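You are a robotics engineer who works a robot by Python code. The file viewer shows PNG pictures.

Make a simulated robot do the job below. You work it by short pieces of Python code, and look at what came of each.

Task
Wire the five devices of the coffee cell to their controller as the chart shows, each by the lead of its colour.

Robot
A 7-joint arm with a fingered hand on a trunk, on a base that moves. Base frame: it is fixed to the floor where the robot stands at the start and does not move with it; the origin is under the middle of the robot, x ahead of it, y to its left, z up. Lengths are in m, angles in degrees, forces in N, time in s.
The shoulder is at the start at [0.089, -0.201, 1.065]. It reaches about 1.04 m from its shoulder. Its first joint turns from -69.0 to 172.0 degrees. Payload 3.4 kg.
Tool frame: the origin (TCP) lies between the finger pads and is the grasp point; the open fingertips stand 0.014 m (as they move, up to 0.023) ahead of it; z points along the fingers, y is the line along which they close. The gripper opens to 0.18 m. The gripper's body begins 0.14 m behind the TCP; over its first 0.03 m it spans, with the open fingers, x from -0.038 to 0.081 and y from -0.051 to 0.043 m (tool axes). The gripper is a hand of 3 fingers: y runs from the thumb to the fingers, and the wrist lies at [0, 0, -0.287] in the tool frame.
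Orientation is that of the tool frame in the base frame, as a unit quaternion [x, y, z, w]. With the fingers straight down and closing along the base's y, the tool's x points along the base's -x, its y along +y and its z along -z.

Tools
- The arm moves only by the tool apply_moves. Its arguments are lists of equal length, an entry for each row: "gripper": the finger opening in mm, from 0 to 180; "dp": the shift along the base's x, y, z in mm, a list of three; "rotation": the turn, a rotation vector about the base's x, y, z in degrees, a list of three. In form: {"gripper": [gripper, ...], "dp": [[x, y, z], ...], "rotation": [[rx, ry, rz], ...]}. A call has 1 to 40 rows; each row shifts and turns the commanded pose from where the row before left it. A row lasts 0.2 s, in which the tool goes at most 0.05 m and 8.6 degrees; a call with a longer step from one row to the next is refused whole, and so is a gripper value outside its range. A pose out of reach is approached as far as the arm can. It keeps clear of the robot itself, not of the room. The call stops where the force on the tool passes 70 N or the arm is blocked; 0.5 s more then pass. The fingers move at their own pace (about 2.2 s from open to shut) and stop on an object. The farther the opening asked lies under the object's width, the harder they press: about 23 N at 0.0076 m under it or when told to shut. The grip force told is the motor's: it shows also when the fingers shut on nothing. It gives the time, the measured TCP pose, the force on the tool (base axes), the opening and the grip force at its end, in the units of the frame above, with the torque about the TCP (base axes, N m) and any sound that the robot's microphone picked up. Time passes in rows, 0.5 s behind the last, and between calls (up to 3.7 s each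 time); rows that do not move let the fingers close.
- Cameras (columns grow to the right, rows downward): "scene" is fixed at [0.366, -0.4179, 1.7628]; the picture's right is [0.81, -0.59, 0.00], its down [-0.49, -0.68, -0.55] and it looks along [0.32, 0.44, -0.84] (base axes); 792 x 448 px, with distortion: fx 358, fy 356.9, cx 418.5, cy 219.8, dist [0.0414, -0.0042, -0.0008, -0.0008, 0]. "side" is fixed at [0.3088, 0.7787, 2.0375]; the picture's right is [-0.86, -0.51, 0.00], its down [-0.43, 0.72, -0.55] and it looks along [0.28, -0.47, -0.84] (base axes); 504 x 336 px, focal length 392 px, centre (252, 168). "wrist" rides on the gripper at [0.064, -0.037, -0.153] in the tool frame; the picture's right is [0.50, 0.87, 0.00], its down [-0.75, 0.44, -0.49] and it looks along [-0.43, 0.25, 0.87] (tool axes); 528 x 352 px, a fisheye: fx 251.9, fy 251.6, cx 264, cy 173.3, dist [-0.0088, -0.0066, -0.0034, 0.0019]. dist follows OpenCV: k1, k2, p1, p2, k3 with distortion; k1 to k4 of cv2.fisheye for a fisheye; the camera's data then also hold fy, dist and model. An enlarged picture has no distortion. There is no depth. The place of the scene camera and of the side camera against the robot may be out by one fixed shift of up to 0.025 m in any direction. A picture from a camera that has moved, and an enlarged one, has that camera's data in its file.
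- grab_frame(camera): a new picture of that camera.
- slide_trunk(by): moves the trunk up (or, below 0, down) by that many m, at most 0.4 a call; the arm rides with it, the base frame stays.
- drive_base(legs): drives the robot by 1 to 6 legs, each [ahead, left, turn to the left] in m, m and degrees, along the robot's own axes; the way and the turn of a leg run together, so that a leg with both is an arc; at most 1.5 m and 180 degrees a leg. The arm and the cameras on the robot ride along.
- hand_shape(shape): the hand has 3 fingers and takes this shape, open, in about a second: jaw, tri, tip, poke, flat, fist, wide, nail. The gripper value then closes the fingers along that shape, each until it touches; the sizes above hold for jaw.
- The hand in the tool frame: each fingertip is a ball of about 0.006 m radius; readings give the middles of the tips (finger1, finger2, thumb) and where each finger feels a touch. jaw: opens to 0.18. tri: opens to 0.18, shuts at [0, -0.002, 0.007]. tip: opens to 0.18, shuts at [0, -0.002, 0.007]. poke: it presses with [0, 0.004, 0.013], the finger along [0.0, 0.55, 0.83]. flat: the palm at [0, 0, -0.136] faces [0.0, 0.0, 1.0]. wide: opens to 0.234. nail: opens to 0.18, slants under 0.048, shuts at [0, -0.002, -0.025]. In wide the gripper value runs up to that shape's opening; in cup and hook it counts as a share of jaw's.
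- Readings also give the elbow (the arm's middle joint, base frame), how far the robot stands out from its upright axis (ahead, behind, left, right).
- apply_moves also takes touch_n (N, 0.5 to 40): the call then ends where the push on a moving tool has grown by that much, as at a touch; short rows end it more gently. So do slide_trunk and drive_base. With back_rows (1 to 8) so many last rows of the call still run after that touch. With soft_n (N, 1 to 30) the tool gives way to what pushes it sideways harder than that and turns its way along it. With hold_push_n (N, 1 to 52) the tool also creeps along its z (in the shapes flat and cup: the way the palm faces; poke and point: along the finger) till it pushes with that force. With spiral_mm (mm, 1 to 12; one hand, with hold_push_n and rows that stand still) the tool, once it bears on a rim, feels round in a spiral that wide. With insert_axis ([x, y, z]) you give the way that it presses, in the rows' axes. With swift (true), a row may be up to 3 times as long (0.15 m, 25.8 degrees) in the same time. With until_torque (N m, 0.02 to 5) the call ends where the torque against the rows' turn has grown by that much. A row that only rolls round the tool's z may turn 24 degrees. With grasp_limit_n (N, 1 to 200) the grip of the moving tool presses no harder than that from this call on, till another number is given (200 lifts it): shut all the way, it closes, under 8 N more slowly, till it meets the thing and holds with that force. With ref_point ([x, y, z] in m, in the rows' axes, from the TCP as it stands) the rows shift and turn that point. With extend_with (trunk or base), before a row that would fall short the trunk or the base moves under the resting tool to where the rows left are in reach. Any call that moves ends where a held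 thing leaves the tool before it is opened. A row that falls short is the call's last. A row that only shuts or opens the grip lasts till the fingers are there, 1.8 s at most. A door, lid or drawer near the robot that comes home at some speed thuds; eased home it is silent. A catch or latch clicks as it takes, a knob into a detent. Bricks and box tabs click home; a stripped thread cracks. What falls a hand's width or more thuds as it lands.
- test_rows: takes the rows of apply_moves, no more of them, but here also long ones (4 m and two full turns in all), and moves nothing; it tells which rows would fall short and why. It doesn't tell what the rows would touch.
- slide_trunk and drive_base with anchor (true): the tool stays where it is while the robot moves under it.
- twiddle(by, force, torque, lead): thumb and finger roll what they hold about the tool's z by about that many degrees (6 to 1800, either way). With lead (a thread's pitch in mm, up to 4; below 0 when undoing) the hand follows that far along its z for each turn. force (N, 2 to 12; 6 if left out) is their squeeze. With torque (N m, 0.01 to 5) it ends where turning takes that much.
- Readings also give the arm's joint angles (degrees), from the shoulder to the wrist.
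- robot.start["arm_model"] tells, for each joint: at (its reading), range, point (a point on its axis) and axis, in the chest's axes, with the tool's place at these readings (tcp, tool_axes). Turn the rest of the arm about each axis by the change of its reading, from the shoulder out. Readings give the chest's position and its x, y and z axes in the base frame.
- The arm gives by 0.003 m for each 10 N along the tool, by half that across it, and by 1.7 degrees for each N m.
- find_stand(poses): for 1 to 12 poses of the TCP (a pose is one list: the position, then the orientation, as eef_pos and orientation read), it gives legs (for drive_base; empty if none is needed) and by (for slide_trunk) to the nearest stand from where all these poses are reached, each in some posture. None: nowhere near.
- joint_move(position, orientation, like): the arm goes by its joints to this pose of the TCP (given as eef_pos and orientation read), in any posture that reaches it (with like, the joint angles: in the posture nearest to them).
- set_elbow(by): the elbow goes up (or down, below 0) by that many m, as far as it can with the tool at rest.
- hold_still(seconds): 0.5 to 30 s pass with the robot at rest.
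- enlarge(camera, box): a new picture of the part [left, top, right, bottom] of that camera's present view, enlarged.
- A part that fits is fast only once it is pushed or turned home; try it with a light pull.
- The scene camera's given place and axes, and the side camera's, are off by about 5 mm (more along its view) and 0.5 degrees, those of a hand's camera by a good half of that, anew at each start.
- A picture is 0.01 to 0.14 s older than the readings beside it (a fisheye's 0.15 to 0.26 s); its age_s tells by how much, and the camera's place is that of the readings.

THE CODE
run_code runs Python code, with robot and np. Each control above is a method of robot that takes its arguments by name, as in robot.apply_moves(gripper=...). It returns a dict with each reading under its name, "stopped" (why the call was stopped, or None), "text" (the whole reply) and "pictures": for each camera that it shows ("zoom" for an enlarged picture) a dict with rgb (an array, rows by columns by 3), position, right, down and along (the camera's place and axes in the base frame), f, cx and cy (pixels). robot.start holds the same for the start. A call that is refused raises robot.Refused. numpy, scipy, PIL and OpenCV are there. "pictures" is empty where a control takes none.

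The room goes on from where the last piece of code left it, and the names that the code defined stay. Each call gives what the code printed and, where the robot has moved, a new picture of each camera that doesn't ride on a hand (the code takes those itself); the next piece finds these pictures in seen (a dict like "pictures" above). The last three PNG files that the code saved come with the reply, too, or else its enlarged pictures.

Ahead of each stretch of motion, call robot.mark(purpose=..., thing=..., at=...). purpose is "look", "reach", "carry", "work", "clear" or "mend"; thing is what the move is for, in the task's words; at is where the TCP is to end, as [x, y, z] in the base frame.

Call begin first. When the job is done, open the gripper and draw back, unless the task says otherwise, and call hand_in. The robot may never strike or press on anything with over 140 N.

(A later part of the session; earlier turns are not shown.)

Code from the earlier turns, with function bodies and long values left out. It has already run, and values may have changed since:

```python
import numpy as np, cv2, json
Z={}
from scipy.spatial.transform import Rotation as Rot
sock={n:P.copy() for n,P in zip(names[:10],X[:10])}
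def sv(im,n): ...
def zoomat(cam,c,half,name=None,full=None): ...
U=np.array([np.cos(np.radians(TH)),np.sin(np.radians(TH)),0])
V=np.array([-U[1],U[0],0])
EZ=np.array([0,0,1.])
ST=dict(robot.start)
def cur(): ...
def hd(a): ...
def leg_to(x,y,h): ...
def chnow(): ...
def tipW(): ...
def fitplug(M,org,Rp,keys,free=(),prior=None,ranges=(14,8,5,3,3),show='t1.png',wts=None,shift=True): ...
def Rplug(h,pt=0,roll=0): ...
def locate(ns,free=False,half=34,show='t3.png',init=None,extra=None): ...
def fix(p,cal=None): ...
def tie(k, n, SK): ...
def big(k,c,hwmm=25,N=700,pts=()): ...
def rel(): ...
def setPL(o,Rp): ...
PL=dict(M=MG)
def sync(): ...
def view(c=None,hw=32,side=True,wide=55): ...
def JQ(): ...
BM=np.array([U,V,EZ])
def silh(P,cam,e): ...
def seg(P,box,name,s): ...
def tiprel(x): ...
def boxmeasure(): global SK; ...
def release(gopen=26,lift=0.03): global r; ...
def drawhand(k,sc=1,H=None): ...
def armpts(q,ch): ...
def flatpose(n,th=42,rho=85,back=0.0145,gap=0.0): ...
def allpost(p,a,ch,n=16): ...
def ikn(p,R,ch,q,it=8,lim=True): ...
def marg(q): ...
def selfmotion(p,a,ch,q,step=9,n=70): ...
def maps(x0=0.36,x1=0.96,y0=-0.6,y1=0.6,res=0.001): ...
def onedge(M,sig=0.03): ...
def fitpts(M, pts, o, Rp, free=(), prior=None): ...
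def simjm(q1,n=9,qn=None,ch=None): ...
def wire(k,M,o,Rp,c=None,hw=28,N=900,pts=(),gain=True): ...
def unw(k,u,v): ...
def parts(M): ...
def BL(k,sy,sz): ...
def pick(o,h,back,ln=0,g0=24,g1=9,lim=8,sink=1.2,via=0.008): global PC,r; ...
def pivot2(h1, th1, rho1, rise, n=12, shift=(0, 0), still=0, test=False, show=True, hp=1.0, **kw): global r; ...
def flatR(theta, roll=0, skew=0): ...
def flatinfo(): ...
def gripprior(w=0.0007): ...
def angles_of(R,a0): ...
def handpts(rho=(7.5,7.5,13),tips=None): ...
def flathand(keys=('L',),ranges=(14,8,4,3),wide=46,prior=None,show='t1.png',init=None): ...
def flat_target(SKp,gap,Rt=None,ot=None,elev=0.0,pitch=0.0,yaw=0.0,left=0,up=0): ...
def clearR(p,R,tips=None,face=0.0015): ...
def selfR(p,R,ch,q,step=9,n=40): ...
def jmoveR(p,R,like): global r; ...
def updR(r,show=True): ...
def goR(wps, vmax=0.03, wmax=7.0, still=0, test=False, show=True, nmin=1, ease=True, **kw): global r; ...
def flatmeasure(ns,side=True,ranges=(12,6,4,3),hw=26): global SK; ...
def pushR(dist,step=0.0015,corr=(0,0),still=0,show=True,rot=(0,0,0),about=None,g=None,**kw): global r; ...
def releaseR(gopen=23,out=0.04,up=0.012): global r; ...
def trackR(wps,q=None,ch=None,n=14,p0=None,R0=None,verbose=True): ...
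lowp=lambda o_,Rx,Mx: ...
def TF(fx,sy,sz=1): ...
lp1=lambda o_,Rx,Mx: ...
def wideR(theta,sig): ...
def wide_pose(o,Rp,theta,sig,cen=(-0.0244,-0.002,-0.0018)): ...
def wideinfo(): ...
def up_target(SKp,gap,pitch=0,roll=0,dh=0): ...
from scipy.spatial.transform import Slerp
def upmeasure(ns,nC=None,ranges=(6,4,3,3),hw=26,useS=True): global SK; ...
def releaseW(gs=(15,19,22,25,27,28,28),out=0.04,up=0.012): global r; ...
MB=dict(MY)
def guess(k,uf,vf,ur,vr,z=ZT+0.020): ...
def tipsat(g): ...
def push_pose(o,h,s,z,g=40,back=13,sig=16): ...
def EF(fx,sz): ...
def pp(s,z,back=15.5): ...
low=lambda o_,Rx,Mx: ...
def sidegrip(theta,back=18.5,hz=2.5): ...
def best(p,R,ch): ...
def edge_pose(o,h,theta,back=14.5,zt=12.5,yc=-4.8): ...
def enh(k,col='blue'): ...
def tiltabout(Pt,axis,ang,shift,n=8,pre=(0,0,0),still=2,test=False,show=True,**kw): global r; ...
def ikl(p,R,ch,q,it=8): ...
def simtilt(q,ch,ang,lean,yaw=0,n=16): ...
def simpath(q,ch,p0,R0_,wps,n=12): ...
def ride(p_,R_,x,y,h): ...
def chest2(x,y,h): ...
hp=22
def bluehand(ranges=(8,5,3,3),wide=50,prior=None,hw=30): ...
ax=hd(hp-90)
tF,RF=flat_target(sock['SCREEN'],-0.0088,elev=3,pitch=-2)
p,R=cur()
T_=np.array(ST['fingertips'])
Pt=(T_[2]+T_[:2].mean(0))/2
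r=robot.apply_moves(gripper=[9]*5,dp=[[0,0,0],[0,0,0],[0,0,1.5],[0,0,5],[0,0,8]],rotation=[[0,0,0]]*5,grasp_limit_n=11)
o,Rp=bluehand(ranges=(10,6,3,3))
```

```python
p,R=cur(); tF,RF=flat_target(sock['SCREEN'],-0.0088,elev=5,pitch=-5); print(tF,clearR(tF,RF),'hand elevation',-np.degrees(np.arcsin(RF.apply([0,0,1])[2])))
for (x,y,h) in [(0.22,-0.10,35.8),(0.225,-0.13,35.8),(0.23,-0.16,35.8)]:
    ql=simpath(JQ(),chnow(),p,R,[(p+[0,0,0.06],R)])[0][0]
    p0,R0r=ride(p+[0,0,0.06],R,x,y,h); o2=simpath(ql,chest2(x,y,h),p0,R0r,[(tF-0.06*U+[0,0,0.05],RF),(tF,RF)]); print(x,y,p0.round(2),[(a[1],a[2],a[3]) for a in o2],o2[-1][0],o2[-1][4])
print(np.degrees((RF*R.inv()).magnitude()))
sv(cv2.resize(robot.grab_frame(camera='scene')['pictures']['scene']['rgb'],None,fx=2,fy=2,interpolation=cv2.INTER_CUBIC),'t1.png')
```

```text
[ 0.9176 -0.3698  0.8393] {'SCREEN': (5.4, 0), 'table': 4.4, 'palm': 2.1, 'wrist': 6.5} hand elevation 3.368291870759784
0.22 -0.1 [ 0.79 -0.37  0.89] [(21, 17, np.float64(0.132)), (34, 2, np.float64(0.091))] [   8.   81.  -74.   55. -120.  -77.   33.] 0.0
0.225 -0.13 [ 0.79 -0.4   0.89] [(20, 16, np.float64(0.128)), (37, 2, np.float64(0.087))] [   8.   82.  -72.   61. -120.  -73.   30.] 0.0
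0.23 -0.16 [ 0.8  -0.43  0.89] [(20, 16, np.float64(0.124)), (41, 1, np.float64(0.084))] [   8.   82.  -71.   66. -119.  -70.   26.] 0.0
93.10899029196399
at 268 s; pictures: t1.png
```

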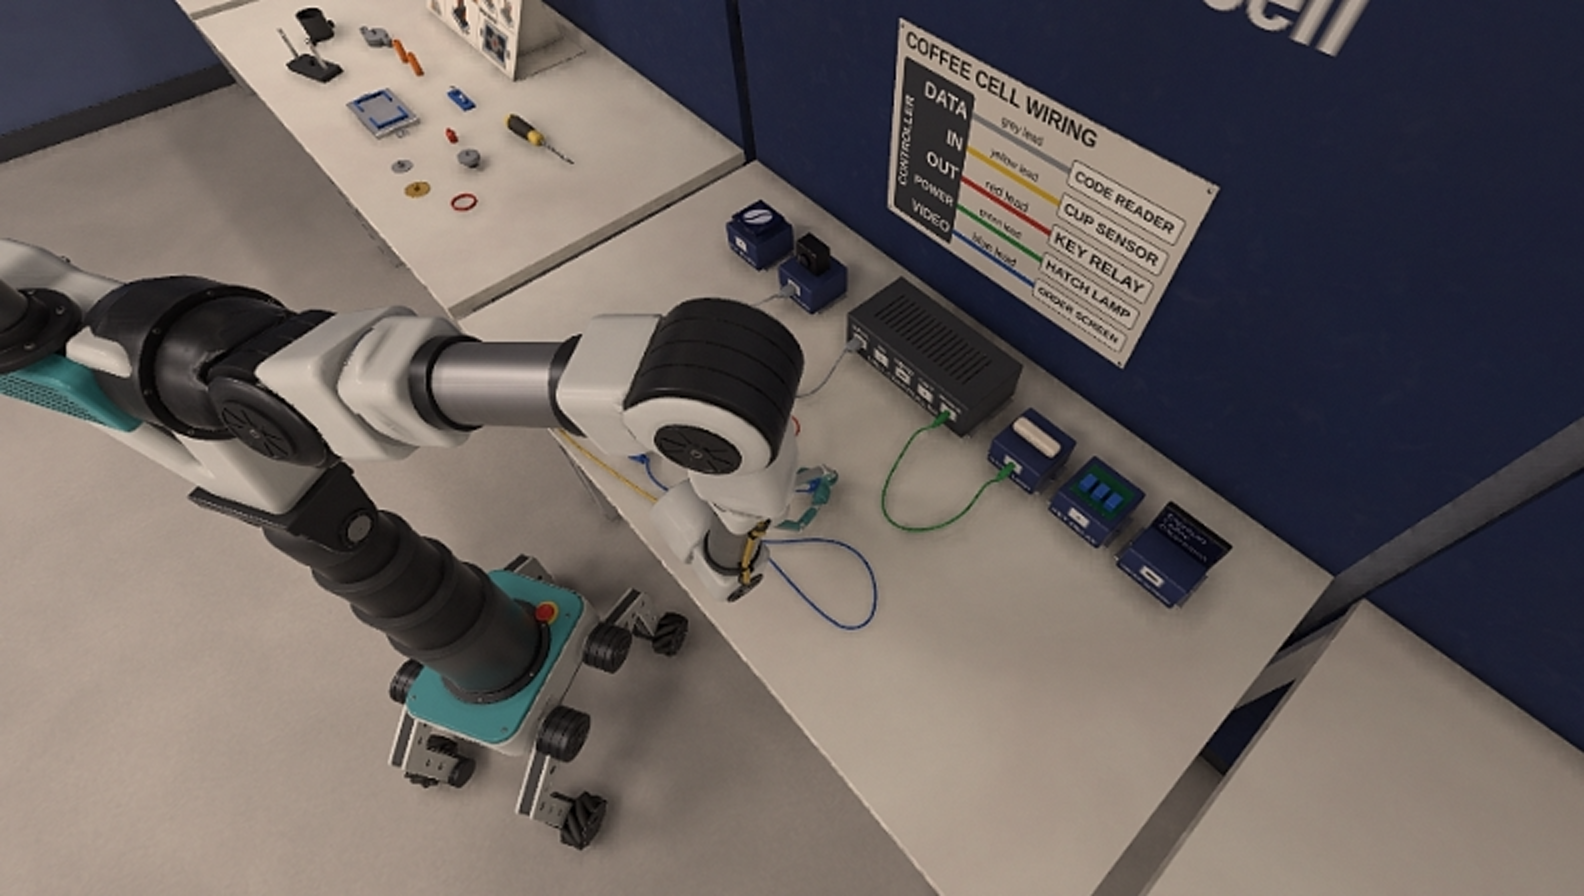

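```python
robot.mark(purpose='carry',thing='blue lead plug to ORDER SCREEN socket',at=[float(x) for x in tF-0.021*U])
goR([(p+[0,0,0.045],R,None)],vmax=0.02,show=False,grasp_limit_n=13)
r=robot.drive_base(legs=[leg_to(0.225,-0.13,35.8)]); updR(r)
o,Rp=bluehand(); flatinfo()
```

```text
B over bench 0.266 A 0.276
stopped: None
clock: 272.5
eef_pos: [0.7923, -0.3958, 0.873]
ft_force: [-0.7, -0.2, -0.2]
moment: [0.03, 0.01, 0.01]
opening: 0.0133
grasp_force: 13.0
fingertips: [[0.0068, 0.0055, 0.0053], [-0.0037, 0.0052, 0.0049], [0.0005, -0.0135, 0.0068]]
touch: [[0.0052, 0.0021, 0.0056], [-0.0027, 0.0017, 0.0065], [0.0002, -0.0114, 0.0075]]
joint angles: [-10.3, 119.6, -74.6, 127.9, -52.5, -49.5, -107.2]
elbow: [0.6053, -0.5304, 1.422]
robot x, y, heading: [0.2208, -0.129, 36.0]
B over bench 0.267 A 0.276
sync: moved [-0.8 -1.8  0.3] deg 0.24
front [ 0.808  -0.3878  0.8694] heading 16.1 pitch 1.0 width axis rise 80.7 pts [72] med res 0.38 offs mm [] {}
tool: front [10.5213 -4.5236 15.9279] theta 44.8 skew 2.0 | tips behind front [ 9.8 17.5 13.8] tips above axis [ 4.9 -2.2 -0.6]
lowest over bench 57.9
theta 44.8 skew 2.0 roll -5.3 | hand elevation with the plug flat -5.1
tips in plug frame (ahead,width,thick) [[-9.8, 3.9, 10.8], [-17.5, -3.2, 10.1], [-13.8, 0.2, -8.5]]
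at 272 s; pictures: scene, side, t1.png
```

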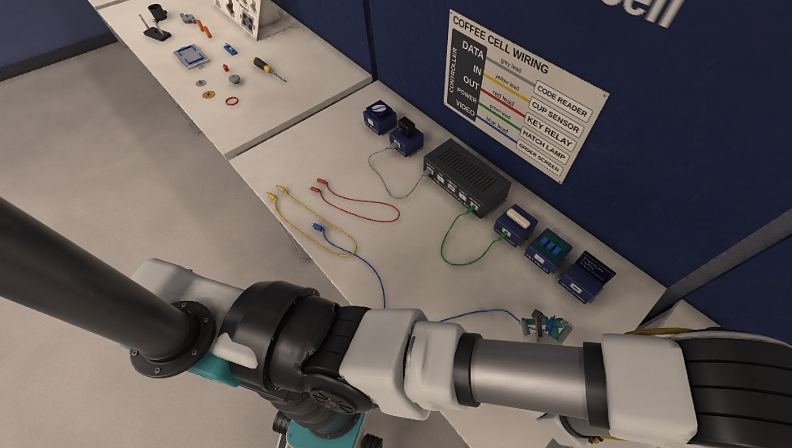

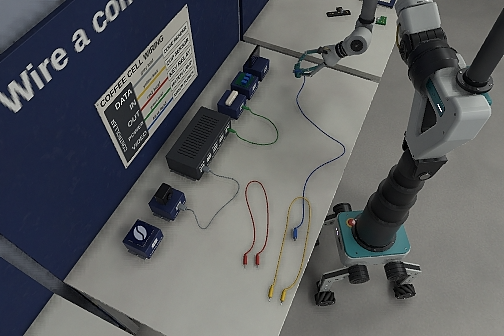

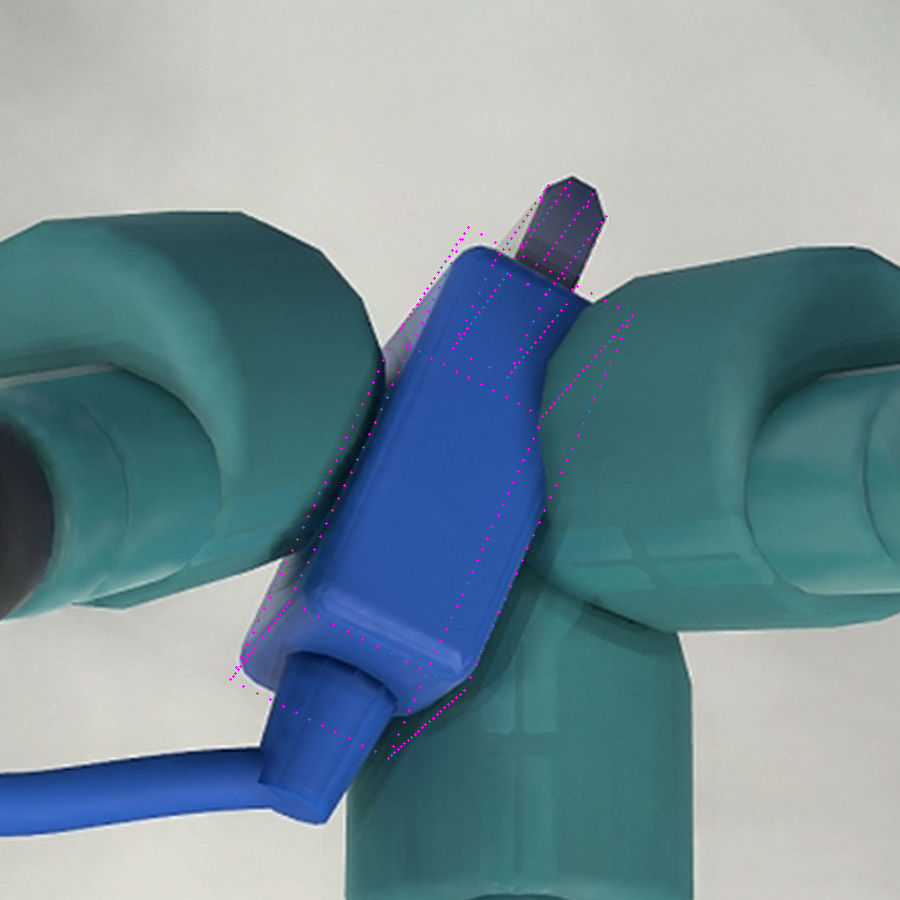

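```python
SK=sock['SCREEN']+0.002*U; p,R=cur()
t,Rt=flat_target(SK,0.016,elev=6,pitch=-5,up=0.004); print(t,clearR(t,Rt),'hand elevation',-np.degrees(np.arcsin(Rt.apply([0,0,1])[2])))
sl=Slerp([0,1],Rot.concatenate([R,Rt])); wps=[(t-0.035*U+[0,0,0.032],sl(0.85),None),(t-0.012*U+[0,0,0.012],Rt,None),(t,Rt,None)]
for f_ in (0.3,0.6,0.85): print(clearR(p+(wps[0][0]-p)*f_/0.85,sl(f_)))
print(simpath(JQ(),chnow(),p,R,[(a,b) for a,b,_ in wps]))
if goR(wps,vmax=0.02,wmax=5,test=True): goR(wps,vmax=0.02,wmax=5,still=3,grasp_limit_n=16)
sync(); w=robot.grab_frame(camera='wrist')['pictures']['wrist']; sv(cv2.resize(w['rgb'],None,fx=2,fy=2,interpolation=cv2.INTER_CUBIC),'t2.png')
```

```text
[ 0.8946 -0.3718  0.8417] {'table': 5.4, 'palm': 2.7, 'wrist': 6.4} hand elevation 2.626454372899154
{'table': 52.1, 'palm': 117.4, 'wrist': 153.7}
{'table': 47.2, 'palm': 81.7, 'wrist': 114.0}
{'table': 43.3, 'palm': 52.7, 'wrist': 68.1}
[(array([  -0.,   96.,  -74.,   81., -111.,  -70.,   10.]), 21, 14, np.float64(0.151), np.float64(0.0)), (array([   1.,   86.,  -73.,   68., -113.,  -77.,   24.]), 38, 1, np.float64(0.091), np.float64(0.0)), (array([   3.,   83.,  -72.,   65., -114.,  -76.,   26.]), 38, 0, np.float64(0.081), np.float64(0.0))]
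23 every row is in reach
stopped: None
clock: 278.1
eef_pos: [0.8959, -0.3718, 0.8406]
ft_force: [-0.4, -0.3, -0.4]
mean force: [0.15, 0.12, -0.59]
moment: [0.0, 0.03, -0.01]
opening: 0.0133
grasp_force: 12.9
fingertips: [[0.0058, 0.004, 0.0061], [-0.0032, 0.0036, 0.0056], [0.0005, -0.0135, 0.0068]]
touch: [[0.0057, 0.0016, 0.0068], [-0.003, 0.002, 0.007], [0.0004, -0.0112, 0.0071]]
joint angles: [0.7, 84.3, -70.1, 66.6, -113.8, -75.4, 24.1]
elbow: [0.5955, -0.574, 1.1976]
robot x, y, heading: [0.2206, -0.1288, 36.0]
B over bench 0.084 A 0.059
sync: moved [-0.3  0.7 -1. ] deg 0.26
at 278 s; pictures: scene, side, t2.png
```

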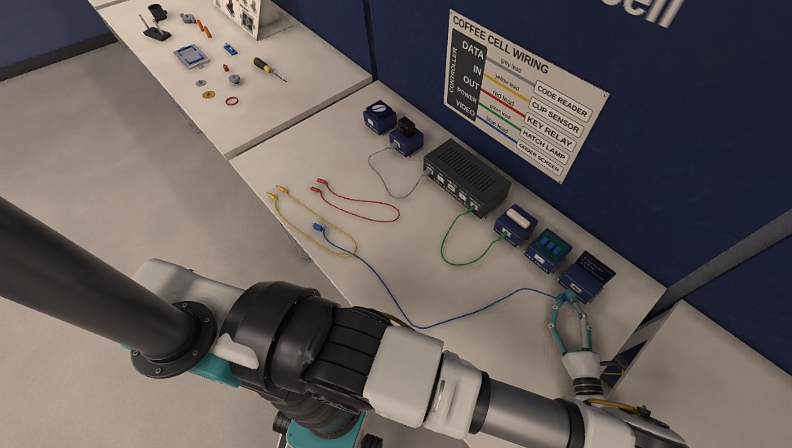

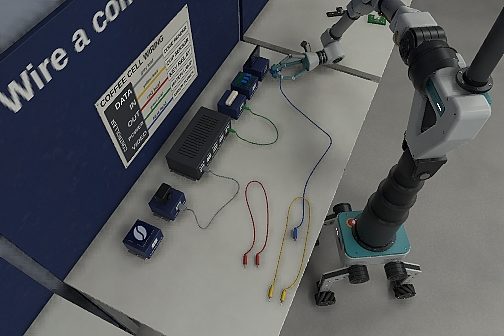

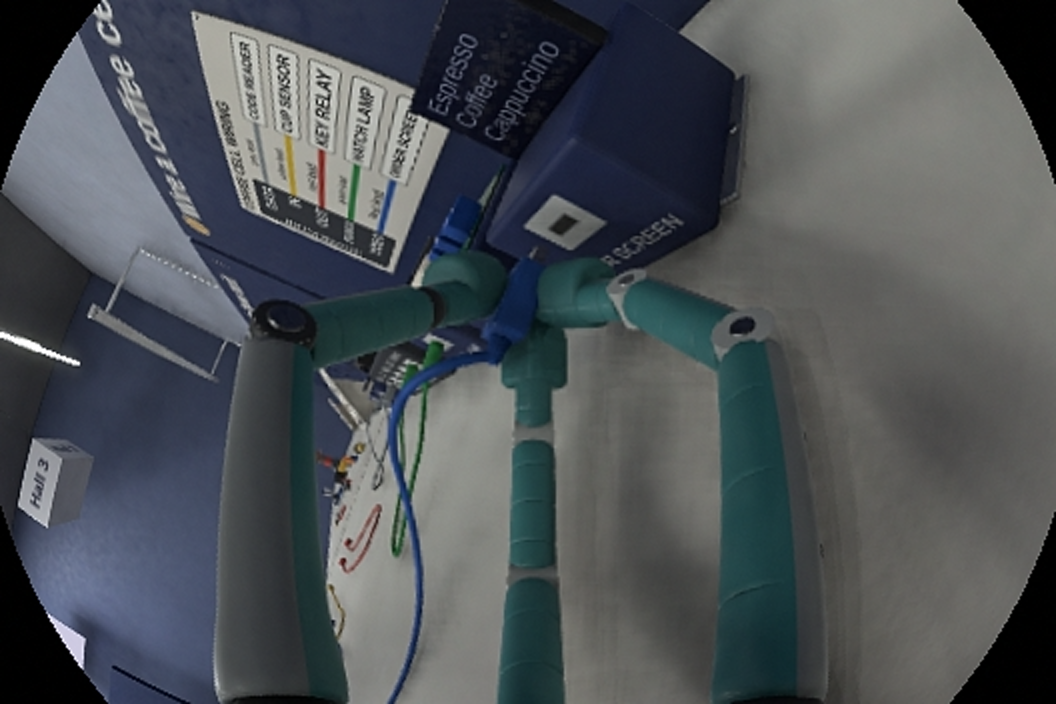

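```python
SK,RK=locate(['SCREEN'],show='t3.png',init=SK-sock['SCREEN'])
p,R=cur(); o=p+R.apply(PL['o']); Rp=R*PL['R']; c=o
Z['L']=zoomat('wrist',c-0.004*U,48); Z['LS2']=zoomat('side',c,14); Z['LC']=zoomat('scene',c,18); tie('LS2','SCREEN',SK); tie('LC','SCREEN',SK)
sv(wire('L',MB,o,Rp,c=o-0.004*U,hw=30,N=1000,pts=[SK]),'t1.png')
sv(np.hstack([wire(k,MB,o,Rp,c=o,hw=40,N=750,pts=[SK]) for k in ('LS2','LC')]),'t2.png')
```

```text
locate SCREEN shift (in,left,up) mm [ 0.41 -2.9  -1.36] turn deg [-0.36  0.03 -0.47] size 30.09 21.91 med res 0.10 [56]
LS2 tied [-0.75  0.  ] 67
LC tied [2.75 0.5 ] 62
at 278 s; pictures: t3.png, t1.png, t2.png
```

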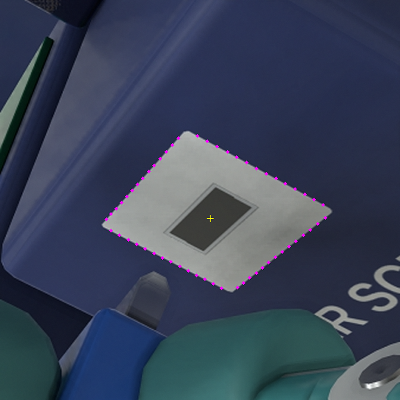

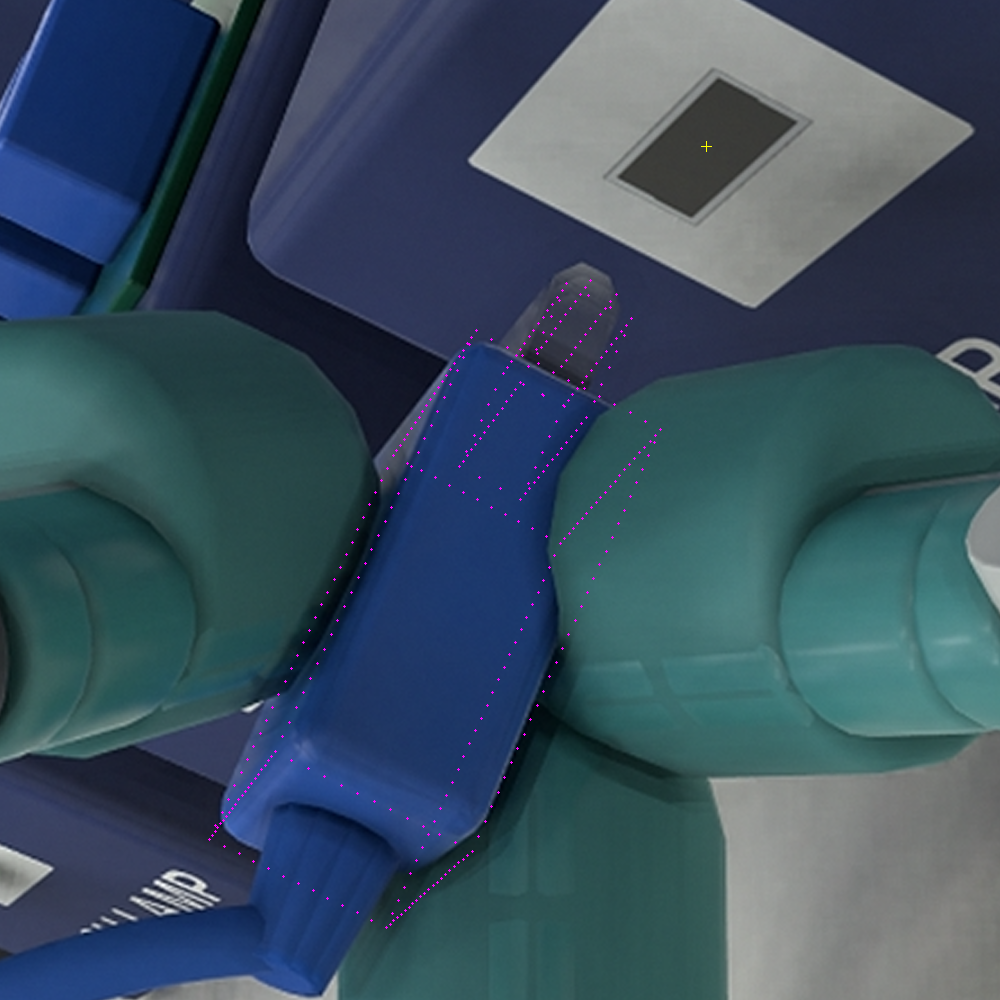

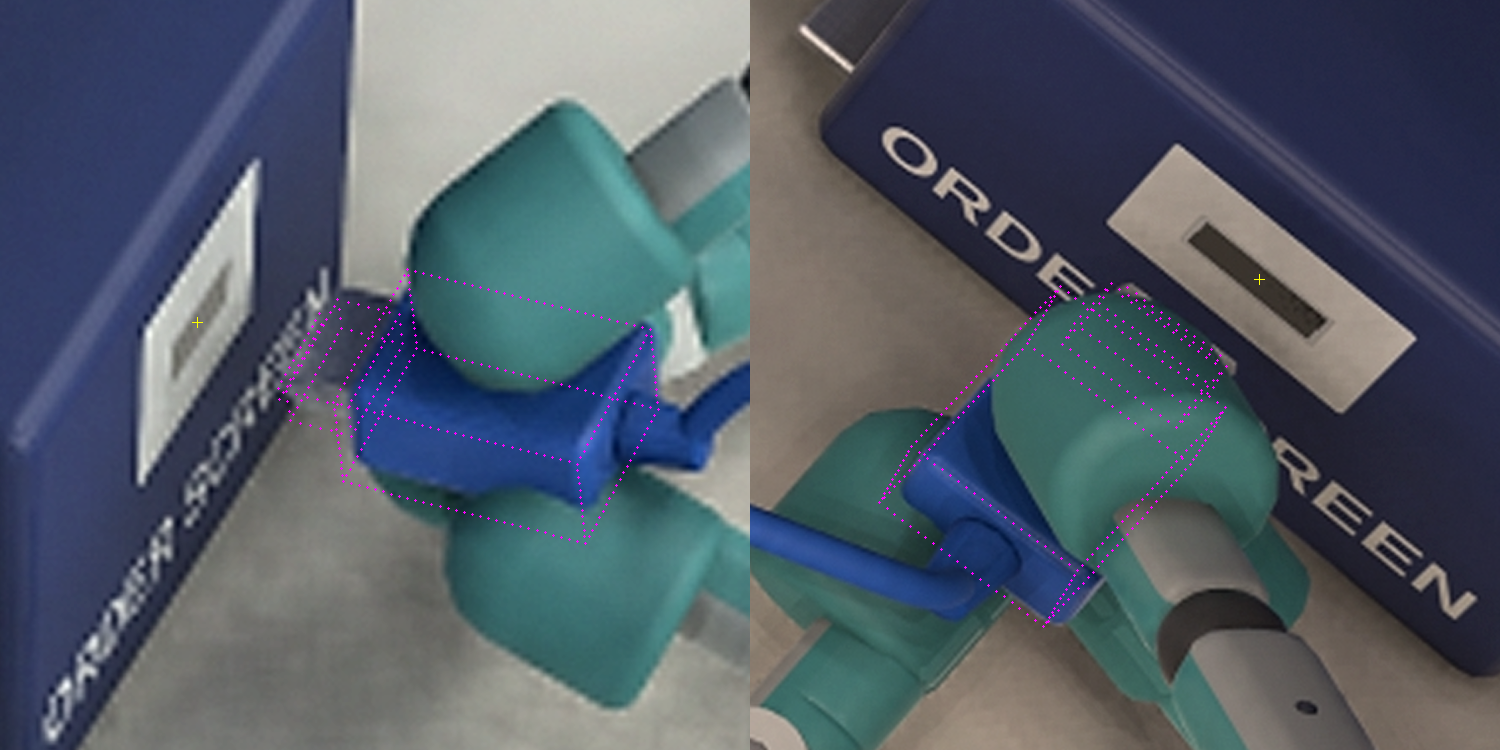

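```python
cam=fix(Z['L'])['position']; rv=(cam-o)/np.linalg.norm(cam-o)
for d0 in (0.002,0.003):
    o2,Rp2,_=fitplug(MB,o+rv*d0,Rp,['L','LS2','LC'],ranges=(8,5,3,3),shift=False,show='t1.png')
setPL(o2,Rp2); flatinfo(); rel(); print(Rp2.as_euler('ZYX',degrees=True))
sv(np.hstack([wire(k,MB,o2,Rp2,c=o2-0.008*U,hw=27,N=650,pts=[SK]) for k in ('L','LS2','LC')]),'t2.png')
p,R=cur(); print(clearR(p,R))
```

```text
front [ 0.9141 -0.366   0.8441] heading 6.7 pitch -3.7 width axis rise 4.5 pts [76, 29, 24] med res 0.45 offs mm [[0.0, -0.0], [-0.0, -0.0]] {}
front [ 0.9141 -0.366   0.8441] heading 6.7 pitch -3.7 width axis rise 4.5 pts [76, 28, 24] med res 0.54 offs mm [[0.0, -0.0], [-0.0, -0.0]] {}
tool: front [11.1083 -5.5182 15.2325] theta 45.6 skew 0.6 | tips behind front [10.1 16.8 13.5] tips above axis [ 2.6 -3.5 -1.7]
theta 45.6 skew 0.6 roll -3.4 | hand elevation with the plug flat -2.8
tips in plug frame (ahead,width,thick) [[-10.1, 2.0, 9.8], [-16.8, -4.0, 9.1], [-13.5, -1.2, -7.9]]
tip rel (in,left,up) [-13.33   2.62   4.48]
[  6.7401   3.6827 175.5324]
{'table': 4.4, 'palm': 1.4, 'wrist': 5.4}
at 278 s; pictures: t1.png, t2.png
```

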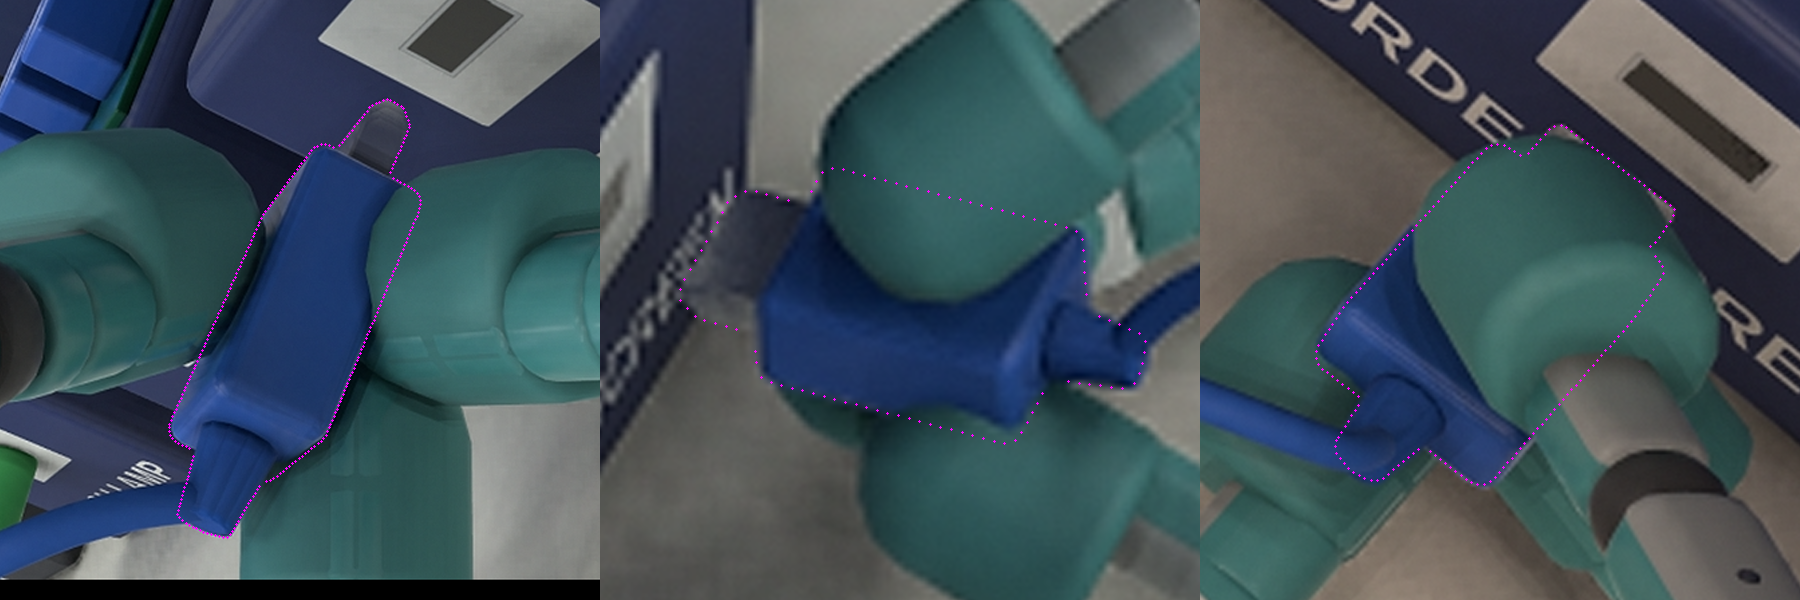

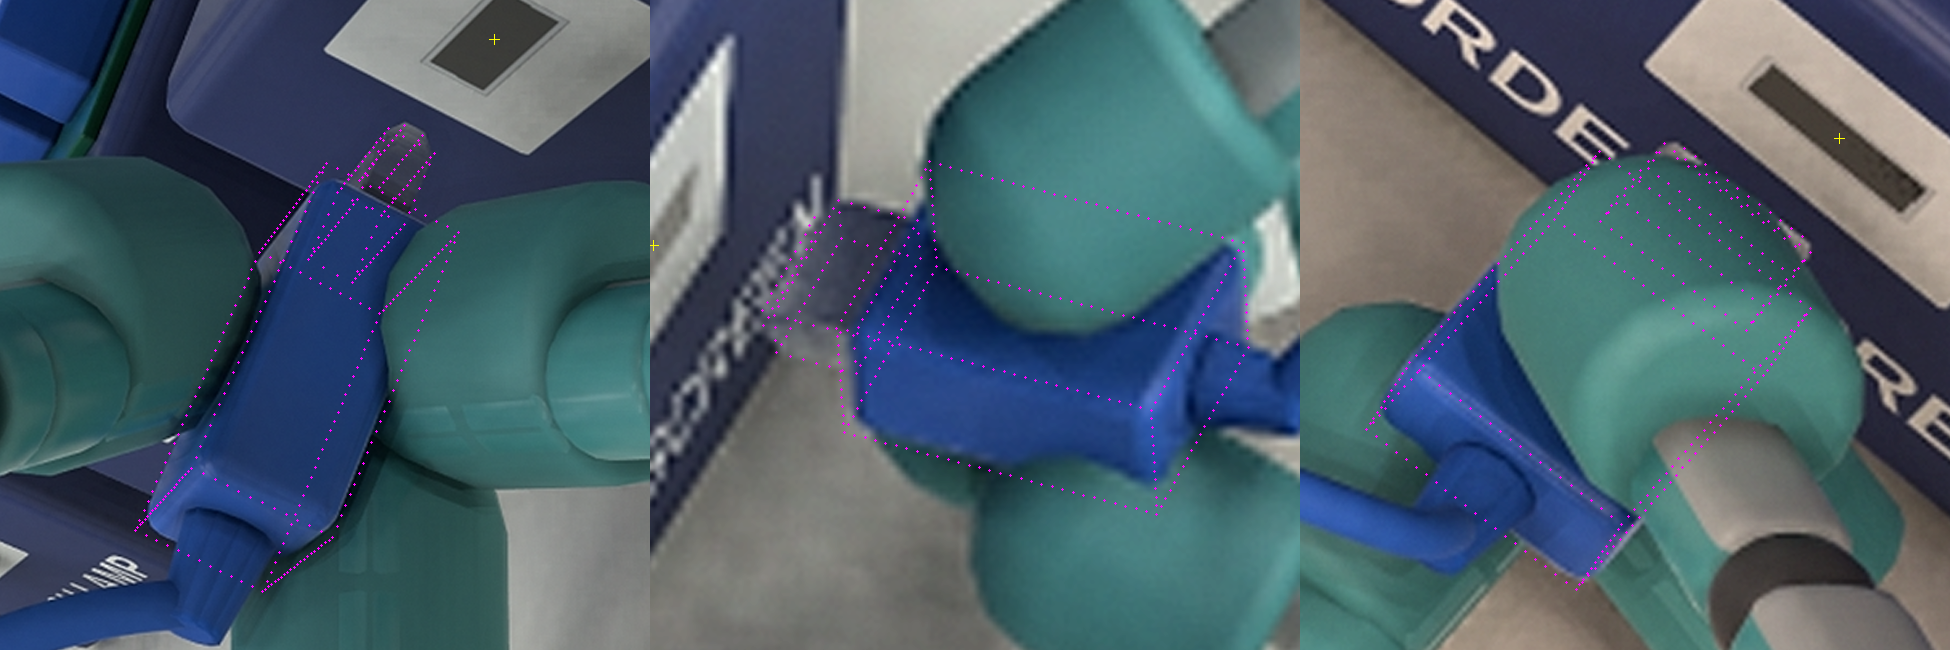

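```python
def meas3(n,nC=None,ranges=(7,4,3,3),hw=26,useS=True,useC=True,ns=None,col=None,info=None):
    global SK
    sync(); SK,RK=locate(ns or [n],show=None,init=SK-sock[n]); p,R=cur(); o=p+R.apply(PL['o']); Rp=R*PL['R']; c=o-Rp.apply([0.006,0,0])
    Z['L']=zoomat('wrist',c,48); keys=['L']
    if useS: Z['LS2']=zoomat('side',c,15); tie('LS2',n,SK); keys.append('LS2')
    if useC: nC=nC or n; Z['LC']=zoomat('scene',(c+sock[nC])/2,18); tie('LC',nC,SK+sock[nC]-sock[n]); keys.append('LC')
    o,Rp,_=fitplug(PL['M'],o,Rp,[enh(k,col) for k in keys] if col else keys,ranges=ranges,shift=False,show=None); setPL(o,Rp)
    if info: info()
    rel(); sv(np.hstack([big(k,o,hw,620,[SK]) for k in keys]),'t1.png')
robot.mark(purpose='work',thing='push blue plug into ORDER SCREEN socket',at=[float(x) for x in p+0.022*U-[0,0,0.004]])
w_=np.array([-0.57,0.56,-0.4])@BM; arm=p-tipW(); d=U*0.0103-V*0.0026-EZ*0.0044+Rot.from_rotvec(w_,degrees=True).apply(arm)-arm
goR([(p+d,Rot.from_rotvec(w_,degrees=True)*R,None)],vmax=0.003,ease=False,still=3,touch_n=3)
meas3('SCREEN',info=flatinfo); print(clearR(*cur()))
```

```text
stopped: None
clock: 279.9
eef_pos: [0.9061, -0.3725, 0.8374]
ft_force: [0.1, -0.7, -0.4]
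mean force: [-0.29, 0.22, -0.26]
moment: [0.0, 0.0, 0.02]
opening: 0.0135
grasp_force: 14.2
fingertips: [[0.0056, 0.0038, 0.0054], [-0.0032, 0.0036, 0.0056], [0.0005, -0.0135, 0.0068]]
touch: [[0.0053, 0.0011, 0.0061], [-0.0032, 0.0009, 0.0061], [0.0, -0.0115, 0.0058]]
joint angles: [1.6, 83.7, -69.6, 65.0, -114.7, -74.0, 25.6]
elbow: [0.5953, -0.5701, 1.1973]
robot x, y, heading: [0.2206, -0.1289, 36.0]
B over bench 0.085 A 0.058
sync: moved [ 0.  -0.   0.6] deg 0.17
locate SCREEN shift (in,left,up) mm [ 0.45 -2.26  0.47] turn deg [-0.17 -0.07 -0.31] size 30.1 21.91 med res 0.13 [41]
LS2 tied [-0.75 -0.25] 48
LC tied [2.75 0.25] 44
front [ 0.9246 -0.3672  0.8424] heading 6.8 pitch -4.4 width axis rise 5.2 pts [73, 27, 20] med res 0.52 offs mm [[0.0, -0.0], [-0.0, -0.0]] {}
tool: front [10.8774 -5.5033 15.4983] theta 46.0 skew 1.0 | tips behind front [10.8 16.7 13.6] tips above axis [ 3.2 -3.3 -1.4]
theta 46.0 skew 1.0 roll -4.0 | hand elevation with the plug flat -3.5
tips in plug frame (ahead,width,thick) [[-10.8, 2.5, 9.7], [-16.7, -3.9, 9.1], [-13.6, -0.9, -7.8]]
tip rel (in,left,up) [-3.05 -0.35  0.79]
{'SCREEN': (18.3, 0), 'table': 3.2, 'palm': 0.6, 'wrist': 5.0}
at 280 s; pictures: scene, side, t1.png
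```

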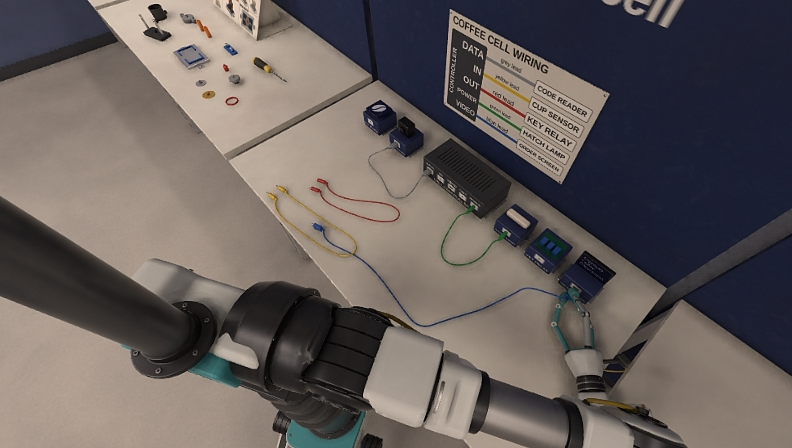

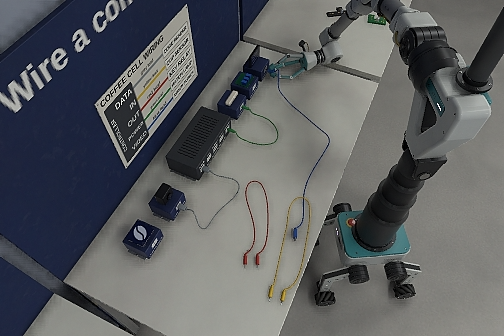

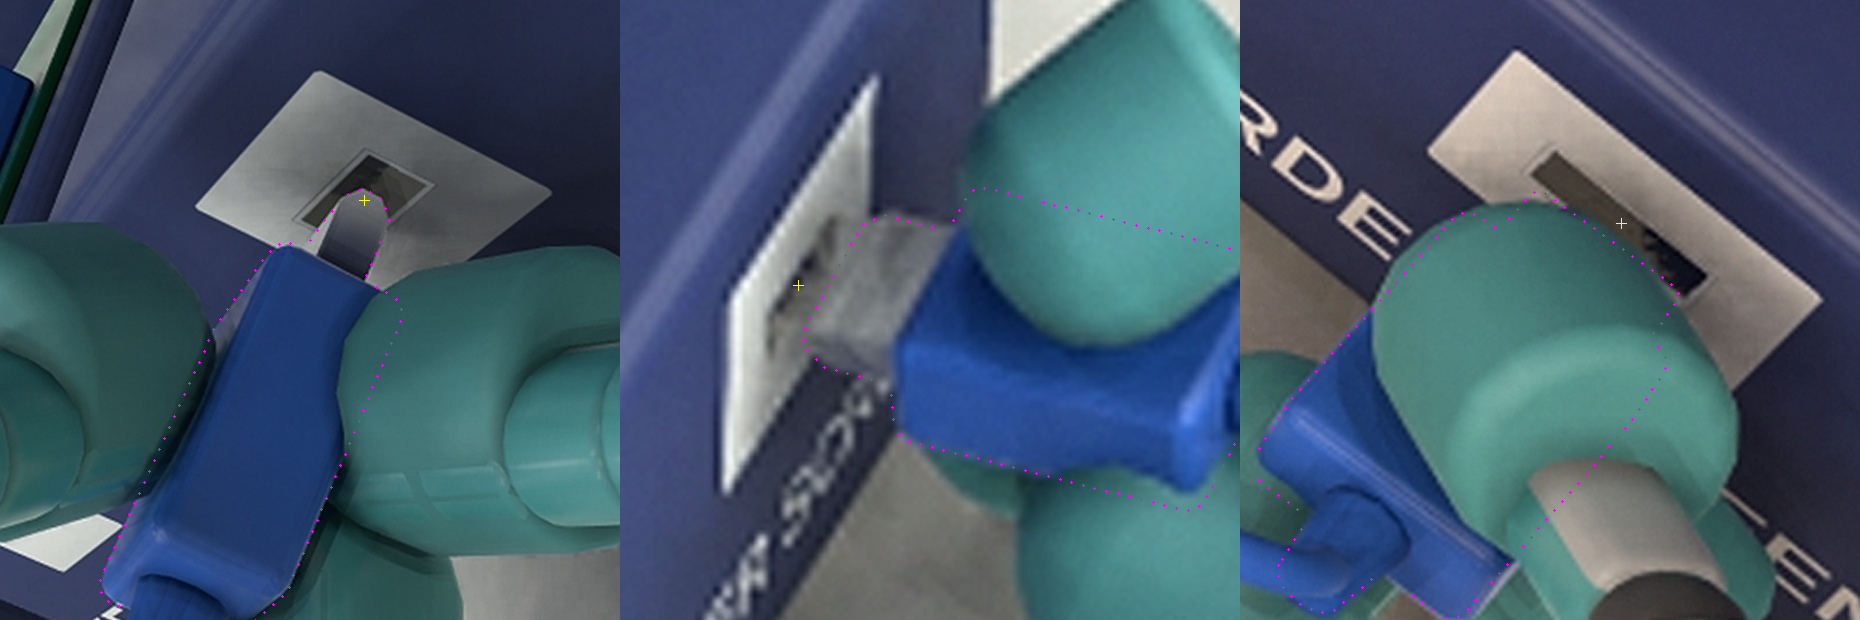

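```python
pushR(0.0085,step=0.0012,corr=(0.3,-0.8),touch_n=4)
meas3('SCREEN',info=flatinfo); print(clearR(*cur()))
```

```text
stopped: stopped in row 8: the force on the tool changed by as much as was asked; the commanded pose now lies on the row's line, as far along as the tool got
clock: 282.2
eef_pos: [0.9111, -0.3719, 0.8364]
ft_force: [-1.7, -0.1, -0.6]
moment: [0.0, -0.04, -0.01]
opening: 0.0141
grasp_force: 15.6
fingertips: [[0.0062, 0.0043, 0.0068], [-0.0032, 0.0036, 0.0056], [0.0005, -0.0135, 0.0068]]
touch: [[0.0056, 0.0007, 0.0075], [-0.0034, 0.0012, 0.0059], [0.0002, -0.0106, 0.0069]]
joint angles: [2.2, 83.2, -69.3, 64.0, -115.6, -73.5, 26.7]
elbow: [0.5968, -0.5742, 1.1901]
robot x, y, heading: [0.2205, -0.1289, 36.0]
B over bench 0.085 A 0.057
F(in,left,up) [-1.7  0.1 -0.6] M [-0.   -0.04 -0.01]
sync: moved [ 1.4 -0.7  0.5] deg 0.20
locate SCREEN shift (in,left,up) mm [ 2.4  -0.74 -0.17] turn deg [-0.17 -0.11  0.02] size 30.1 21.9 med res 0.09 [33]
LS2 tied [-0.75 -0.25] 40
LC tied [2.75 0.25] 37
front [ 0.9309 -0.3654  0.8409] heading 7.5 pitch -4.2 width axis rise 3.5 pts [61, 27, 14] med res 0.34 offs mm [[0.0, -0.0], [0.0, -0.0]] {}
tool: front [ 9.6704 -5.2473 16.9481] theta 46.7 skew 0.7 | tips behind front [ 9.7 17.  13.8] tips above axis [ 4.4 -1.6  0.3]
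theta 46.7 skew 0.7 roll -2.3 | hand elevation with the plug flat -2.1
tips in plug frame (ahead,width,thick) [[-9.7, 4.0, 9.8], [-17.0, -1.9, 9.0], [-13.8, 0.6, -8.1]]
tip rel (in,left,up) [ 1.47 -0.61 -0.04]
{'SCREEN': (10.7, 0), 'table': 2.1, 'palm': -0.0, 'wrist': 4.5}
at 282 s; pictures: scene, side, t1.png
```

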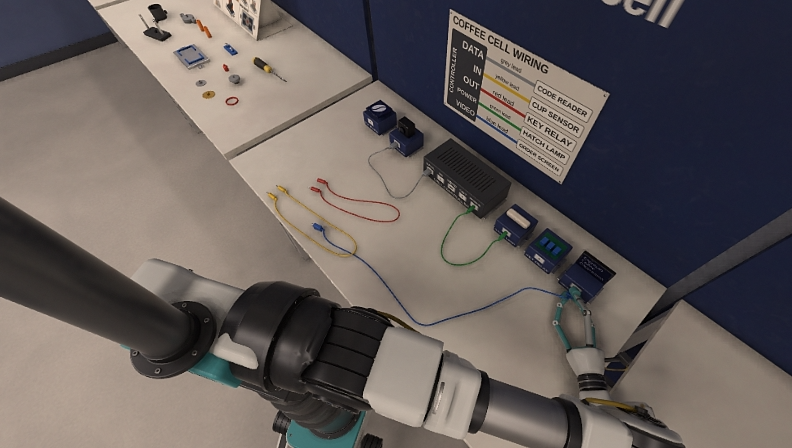

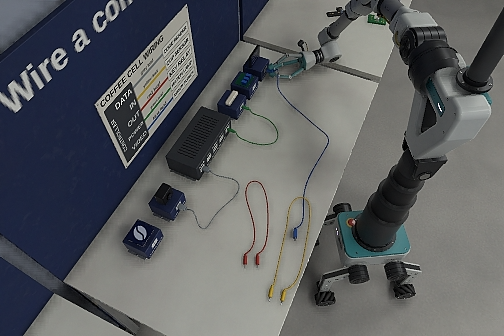

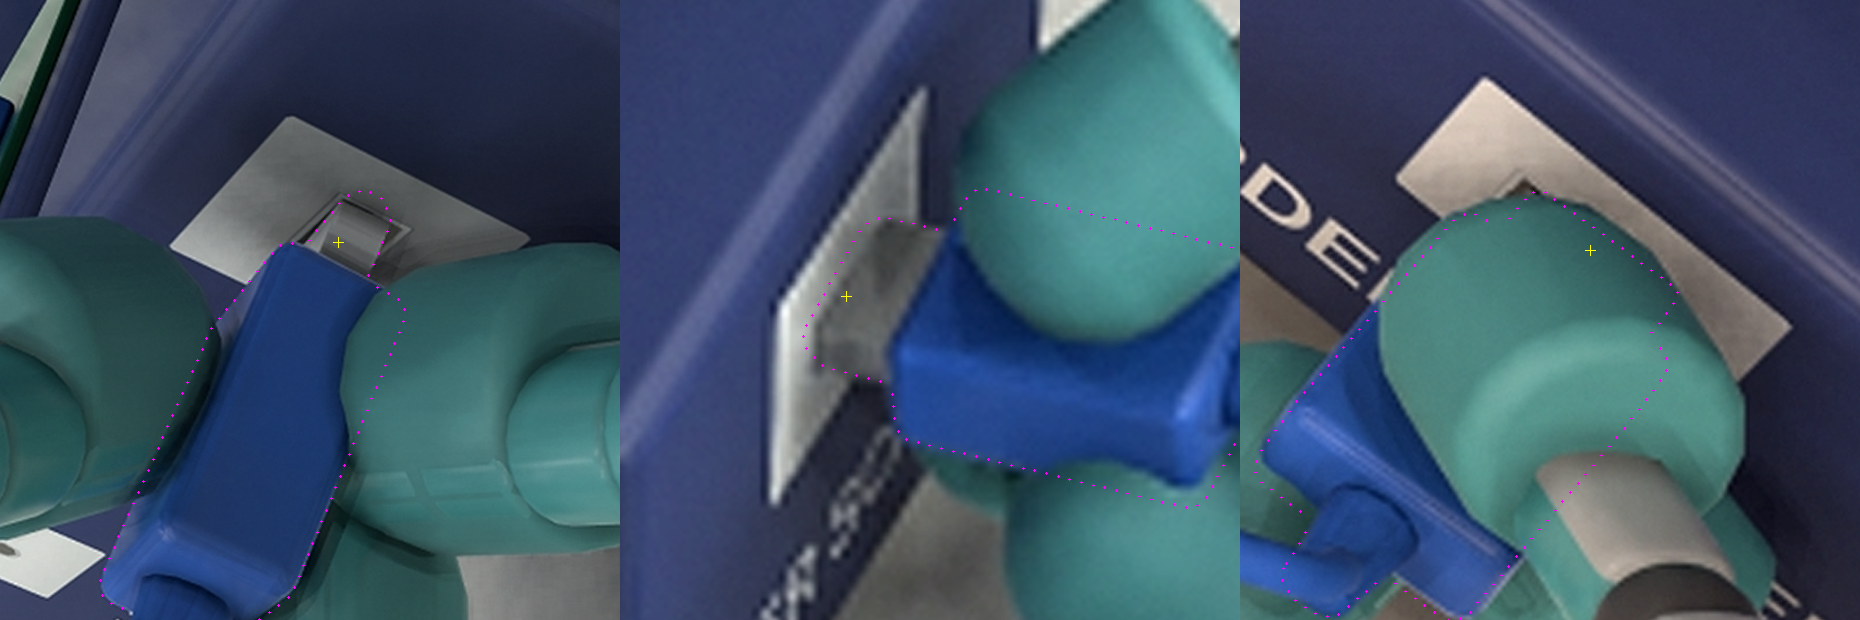

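```python
pushR(0.0145,step=0.0014,corr=(0.4,-0.7),touch_n=15,grasp_limit_n=21)
sync(); view(SK-0.010*U); c=SK-0.01*U; Z['LC']=zoomat('scene',c,18); sv(wire('LC',None,c,RK,c=c,hw=40,N=700),'t2.png')
```

```text
stopped: None
clock: 284.7
eef_pos: [0.919, -0.3724, 0.8357]
ft_force: [-13.8, 0.4, 0.7]
moment: [0.08, -0.11, 0.1]
opening: 0.0142
grasp_force: 15.0
fingertips: [[0.0046, 0.0031, 0.005], [-0.0047, 0.0043, 0.0049], [-0.0002, -0.0149, 0.0069]]
touch: [[0.0033, 0.0016, 0.0063], [-0.0037, 0.0007, 0.0062], [-0.0009, -0.0124, 0.0067]]
joint angles: [3.5, 82.0, -68.7, 61.4, -117.7, -73.0, 28.9]
elbow: [0.597, -0.5701, 1.1853]
robot x, y, heading: [0.2205, -0.1289, 36.0]
heard: snap
B over bench 0.086 A 0.056
F(in,left,up) [-13.7   1.9   0.7] M [ 0.07 -0.12  0.1 ]
sync: moved [1.2 1.1 1. ] deg 0.17
at 285 s; pictures: scene, side, t1.png, t2.png
```

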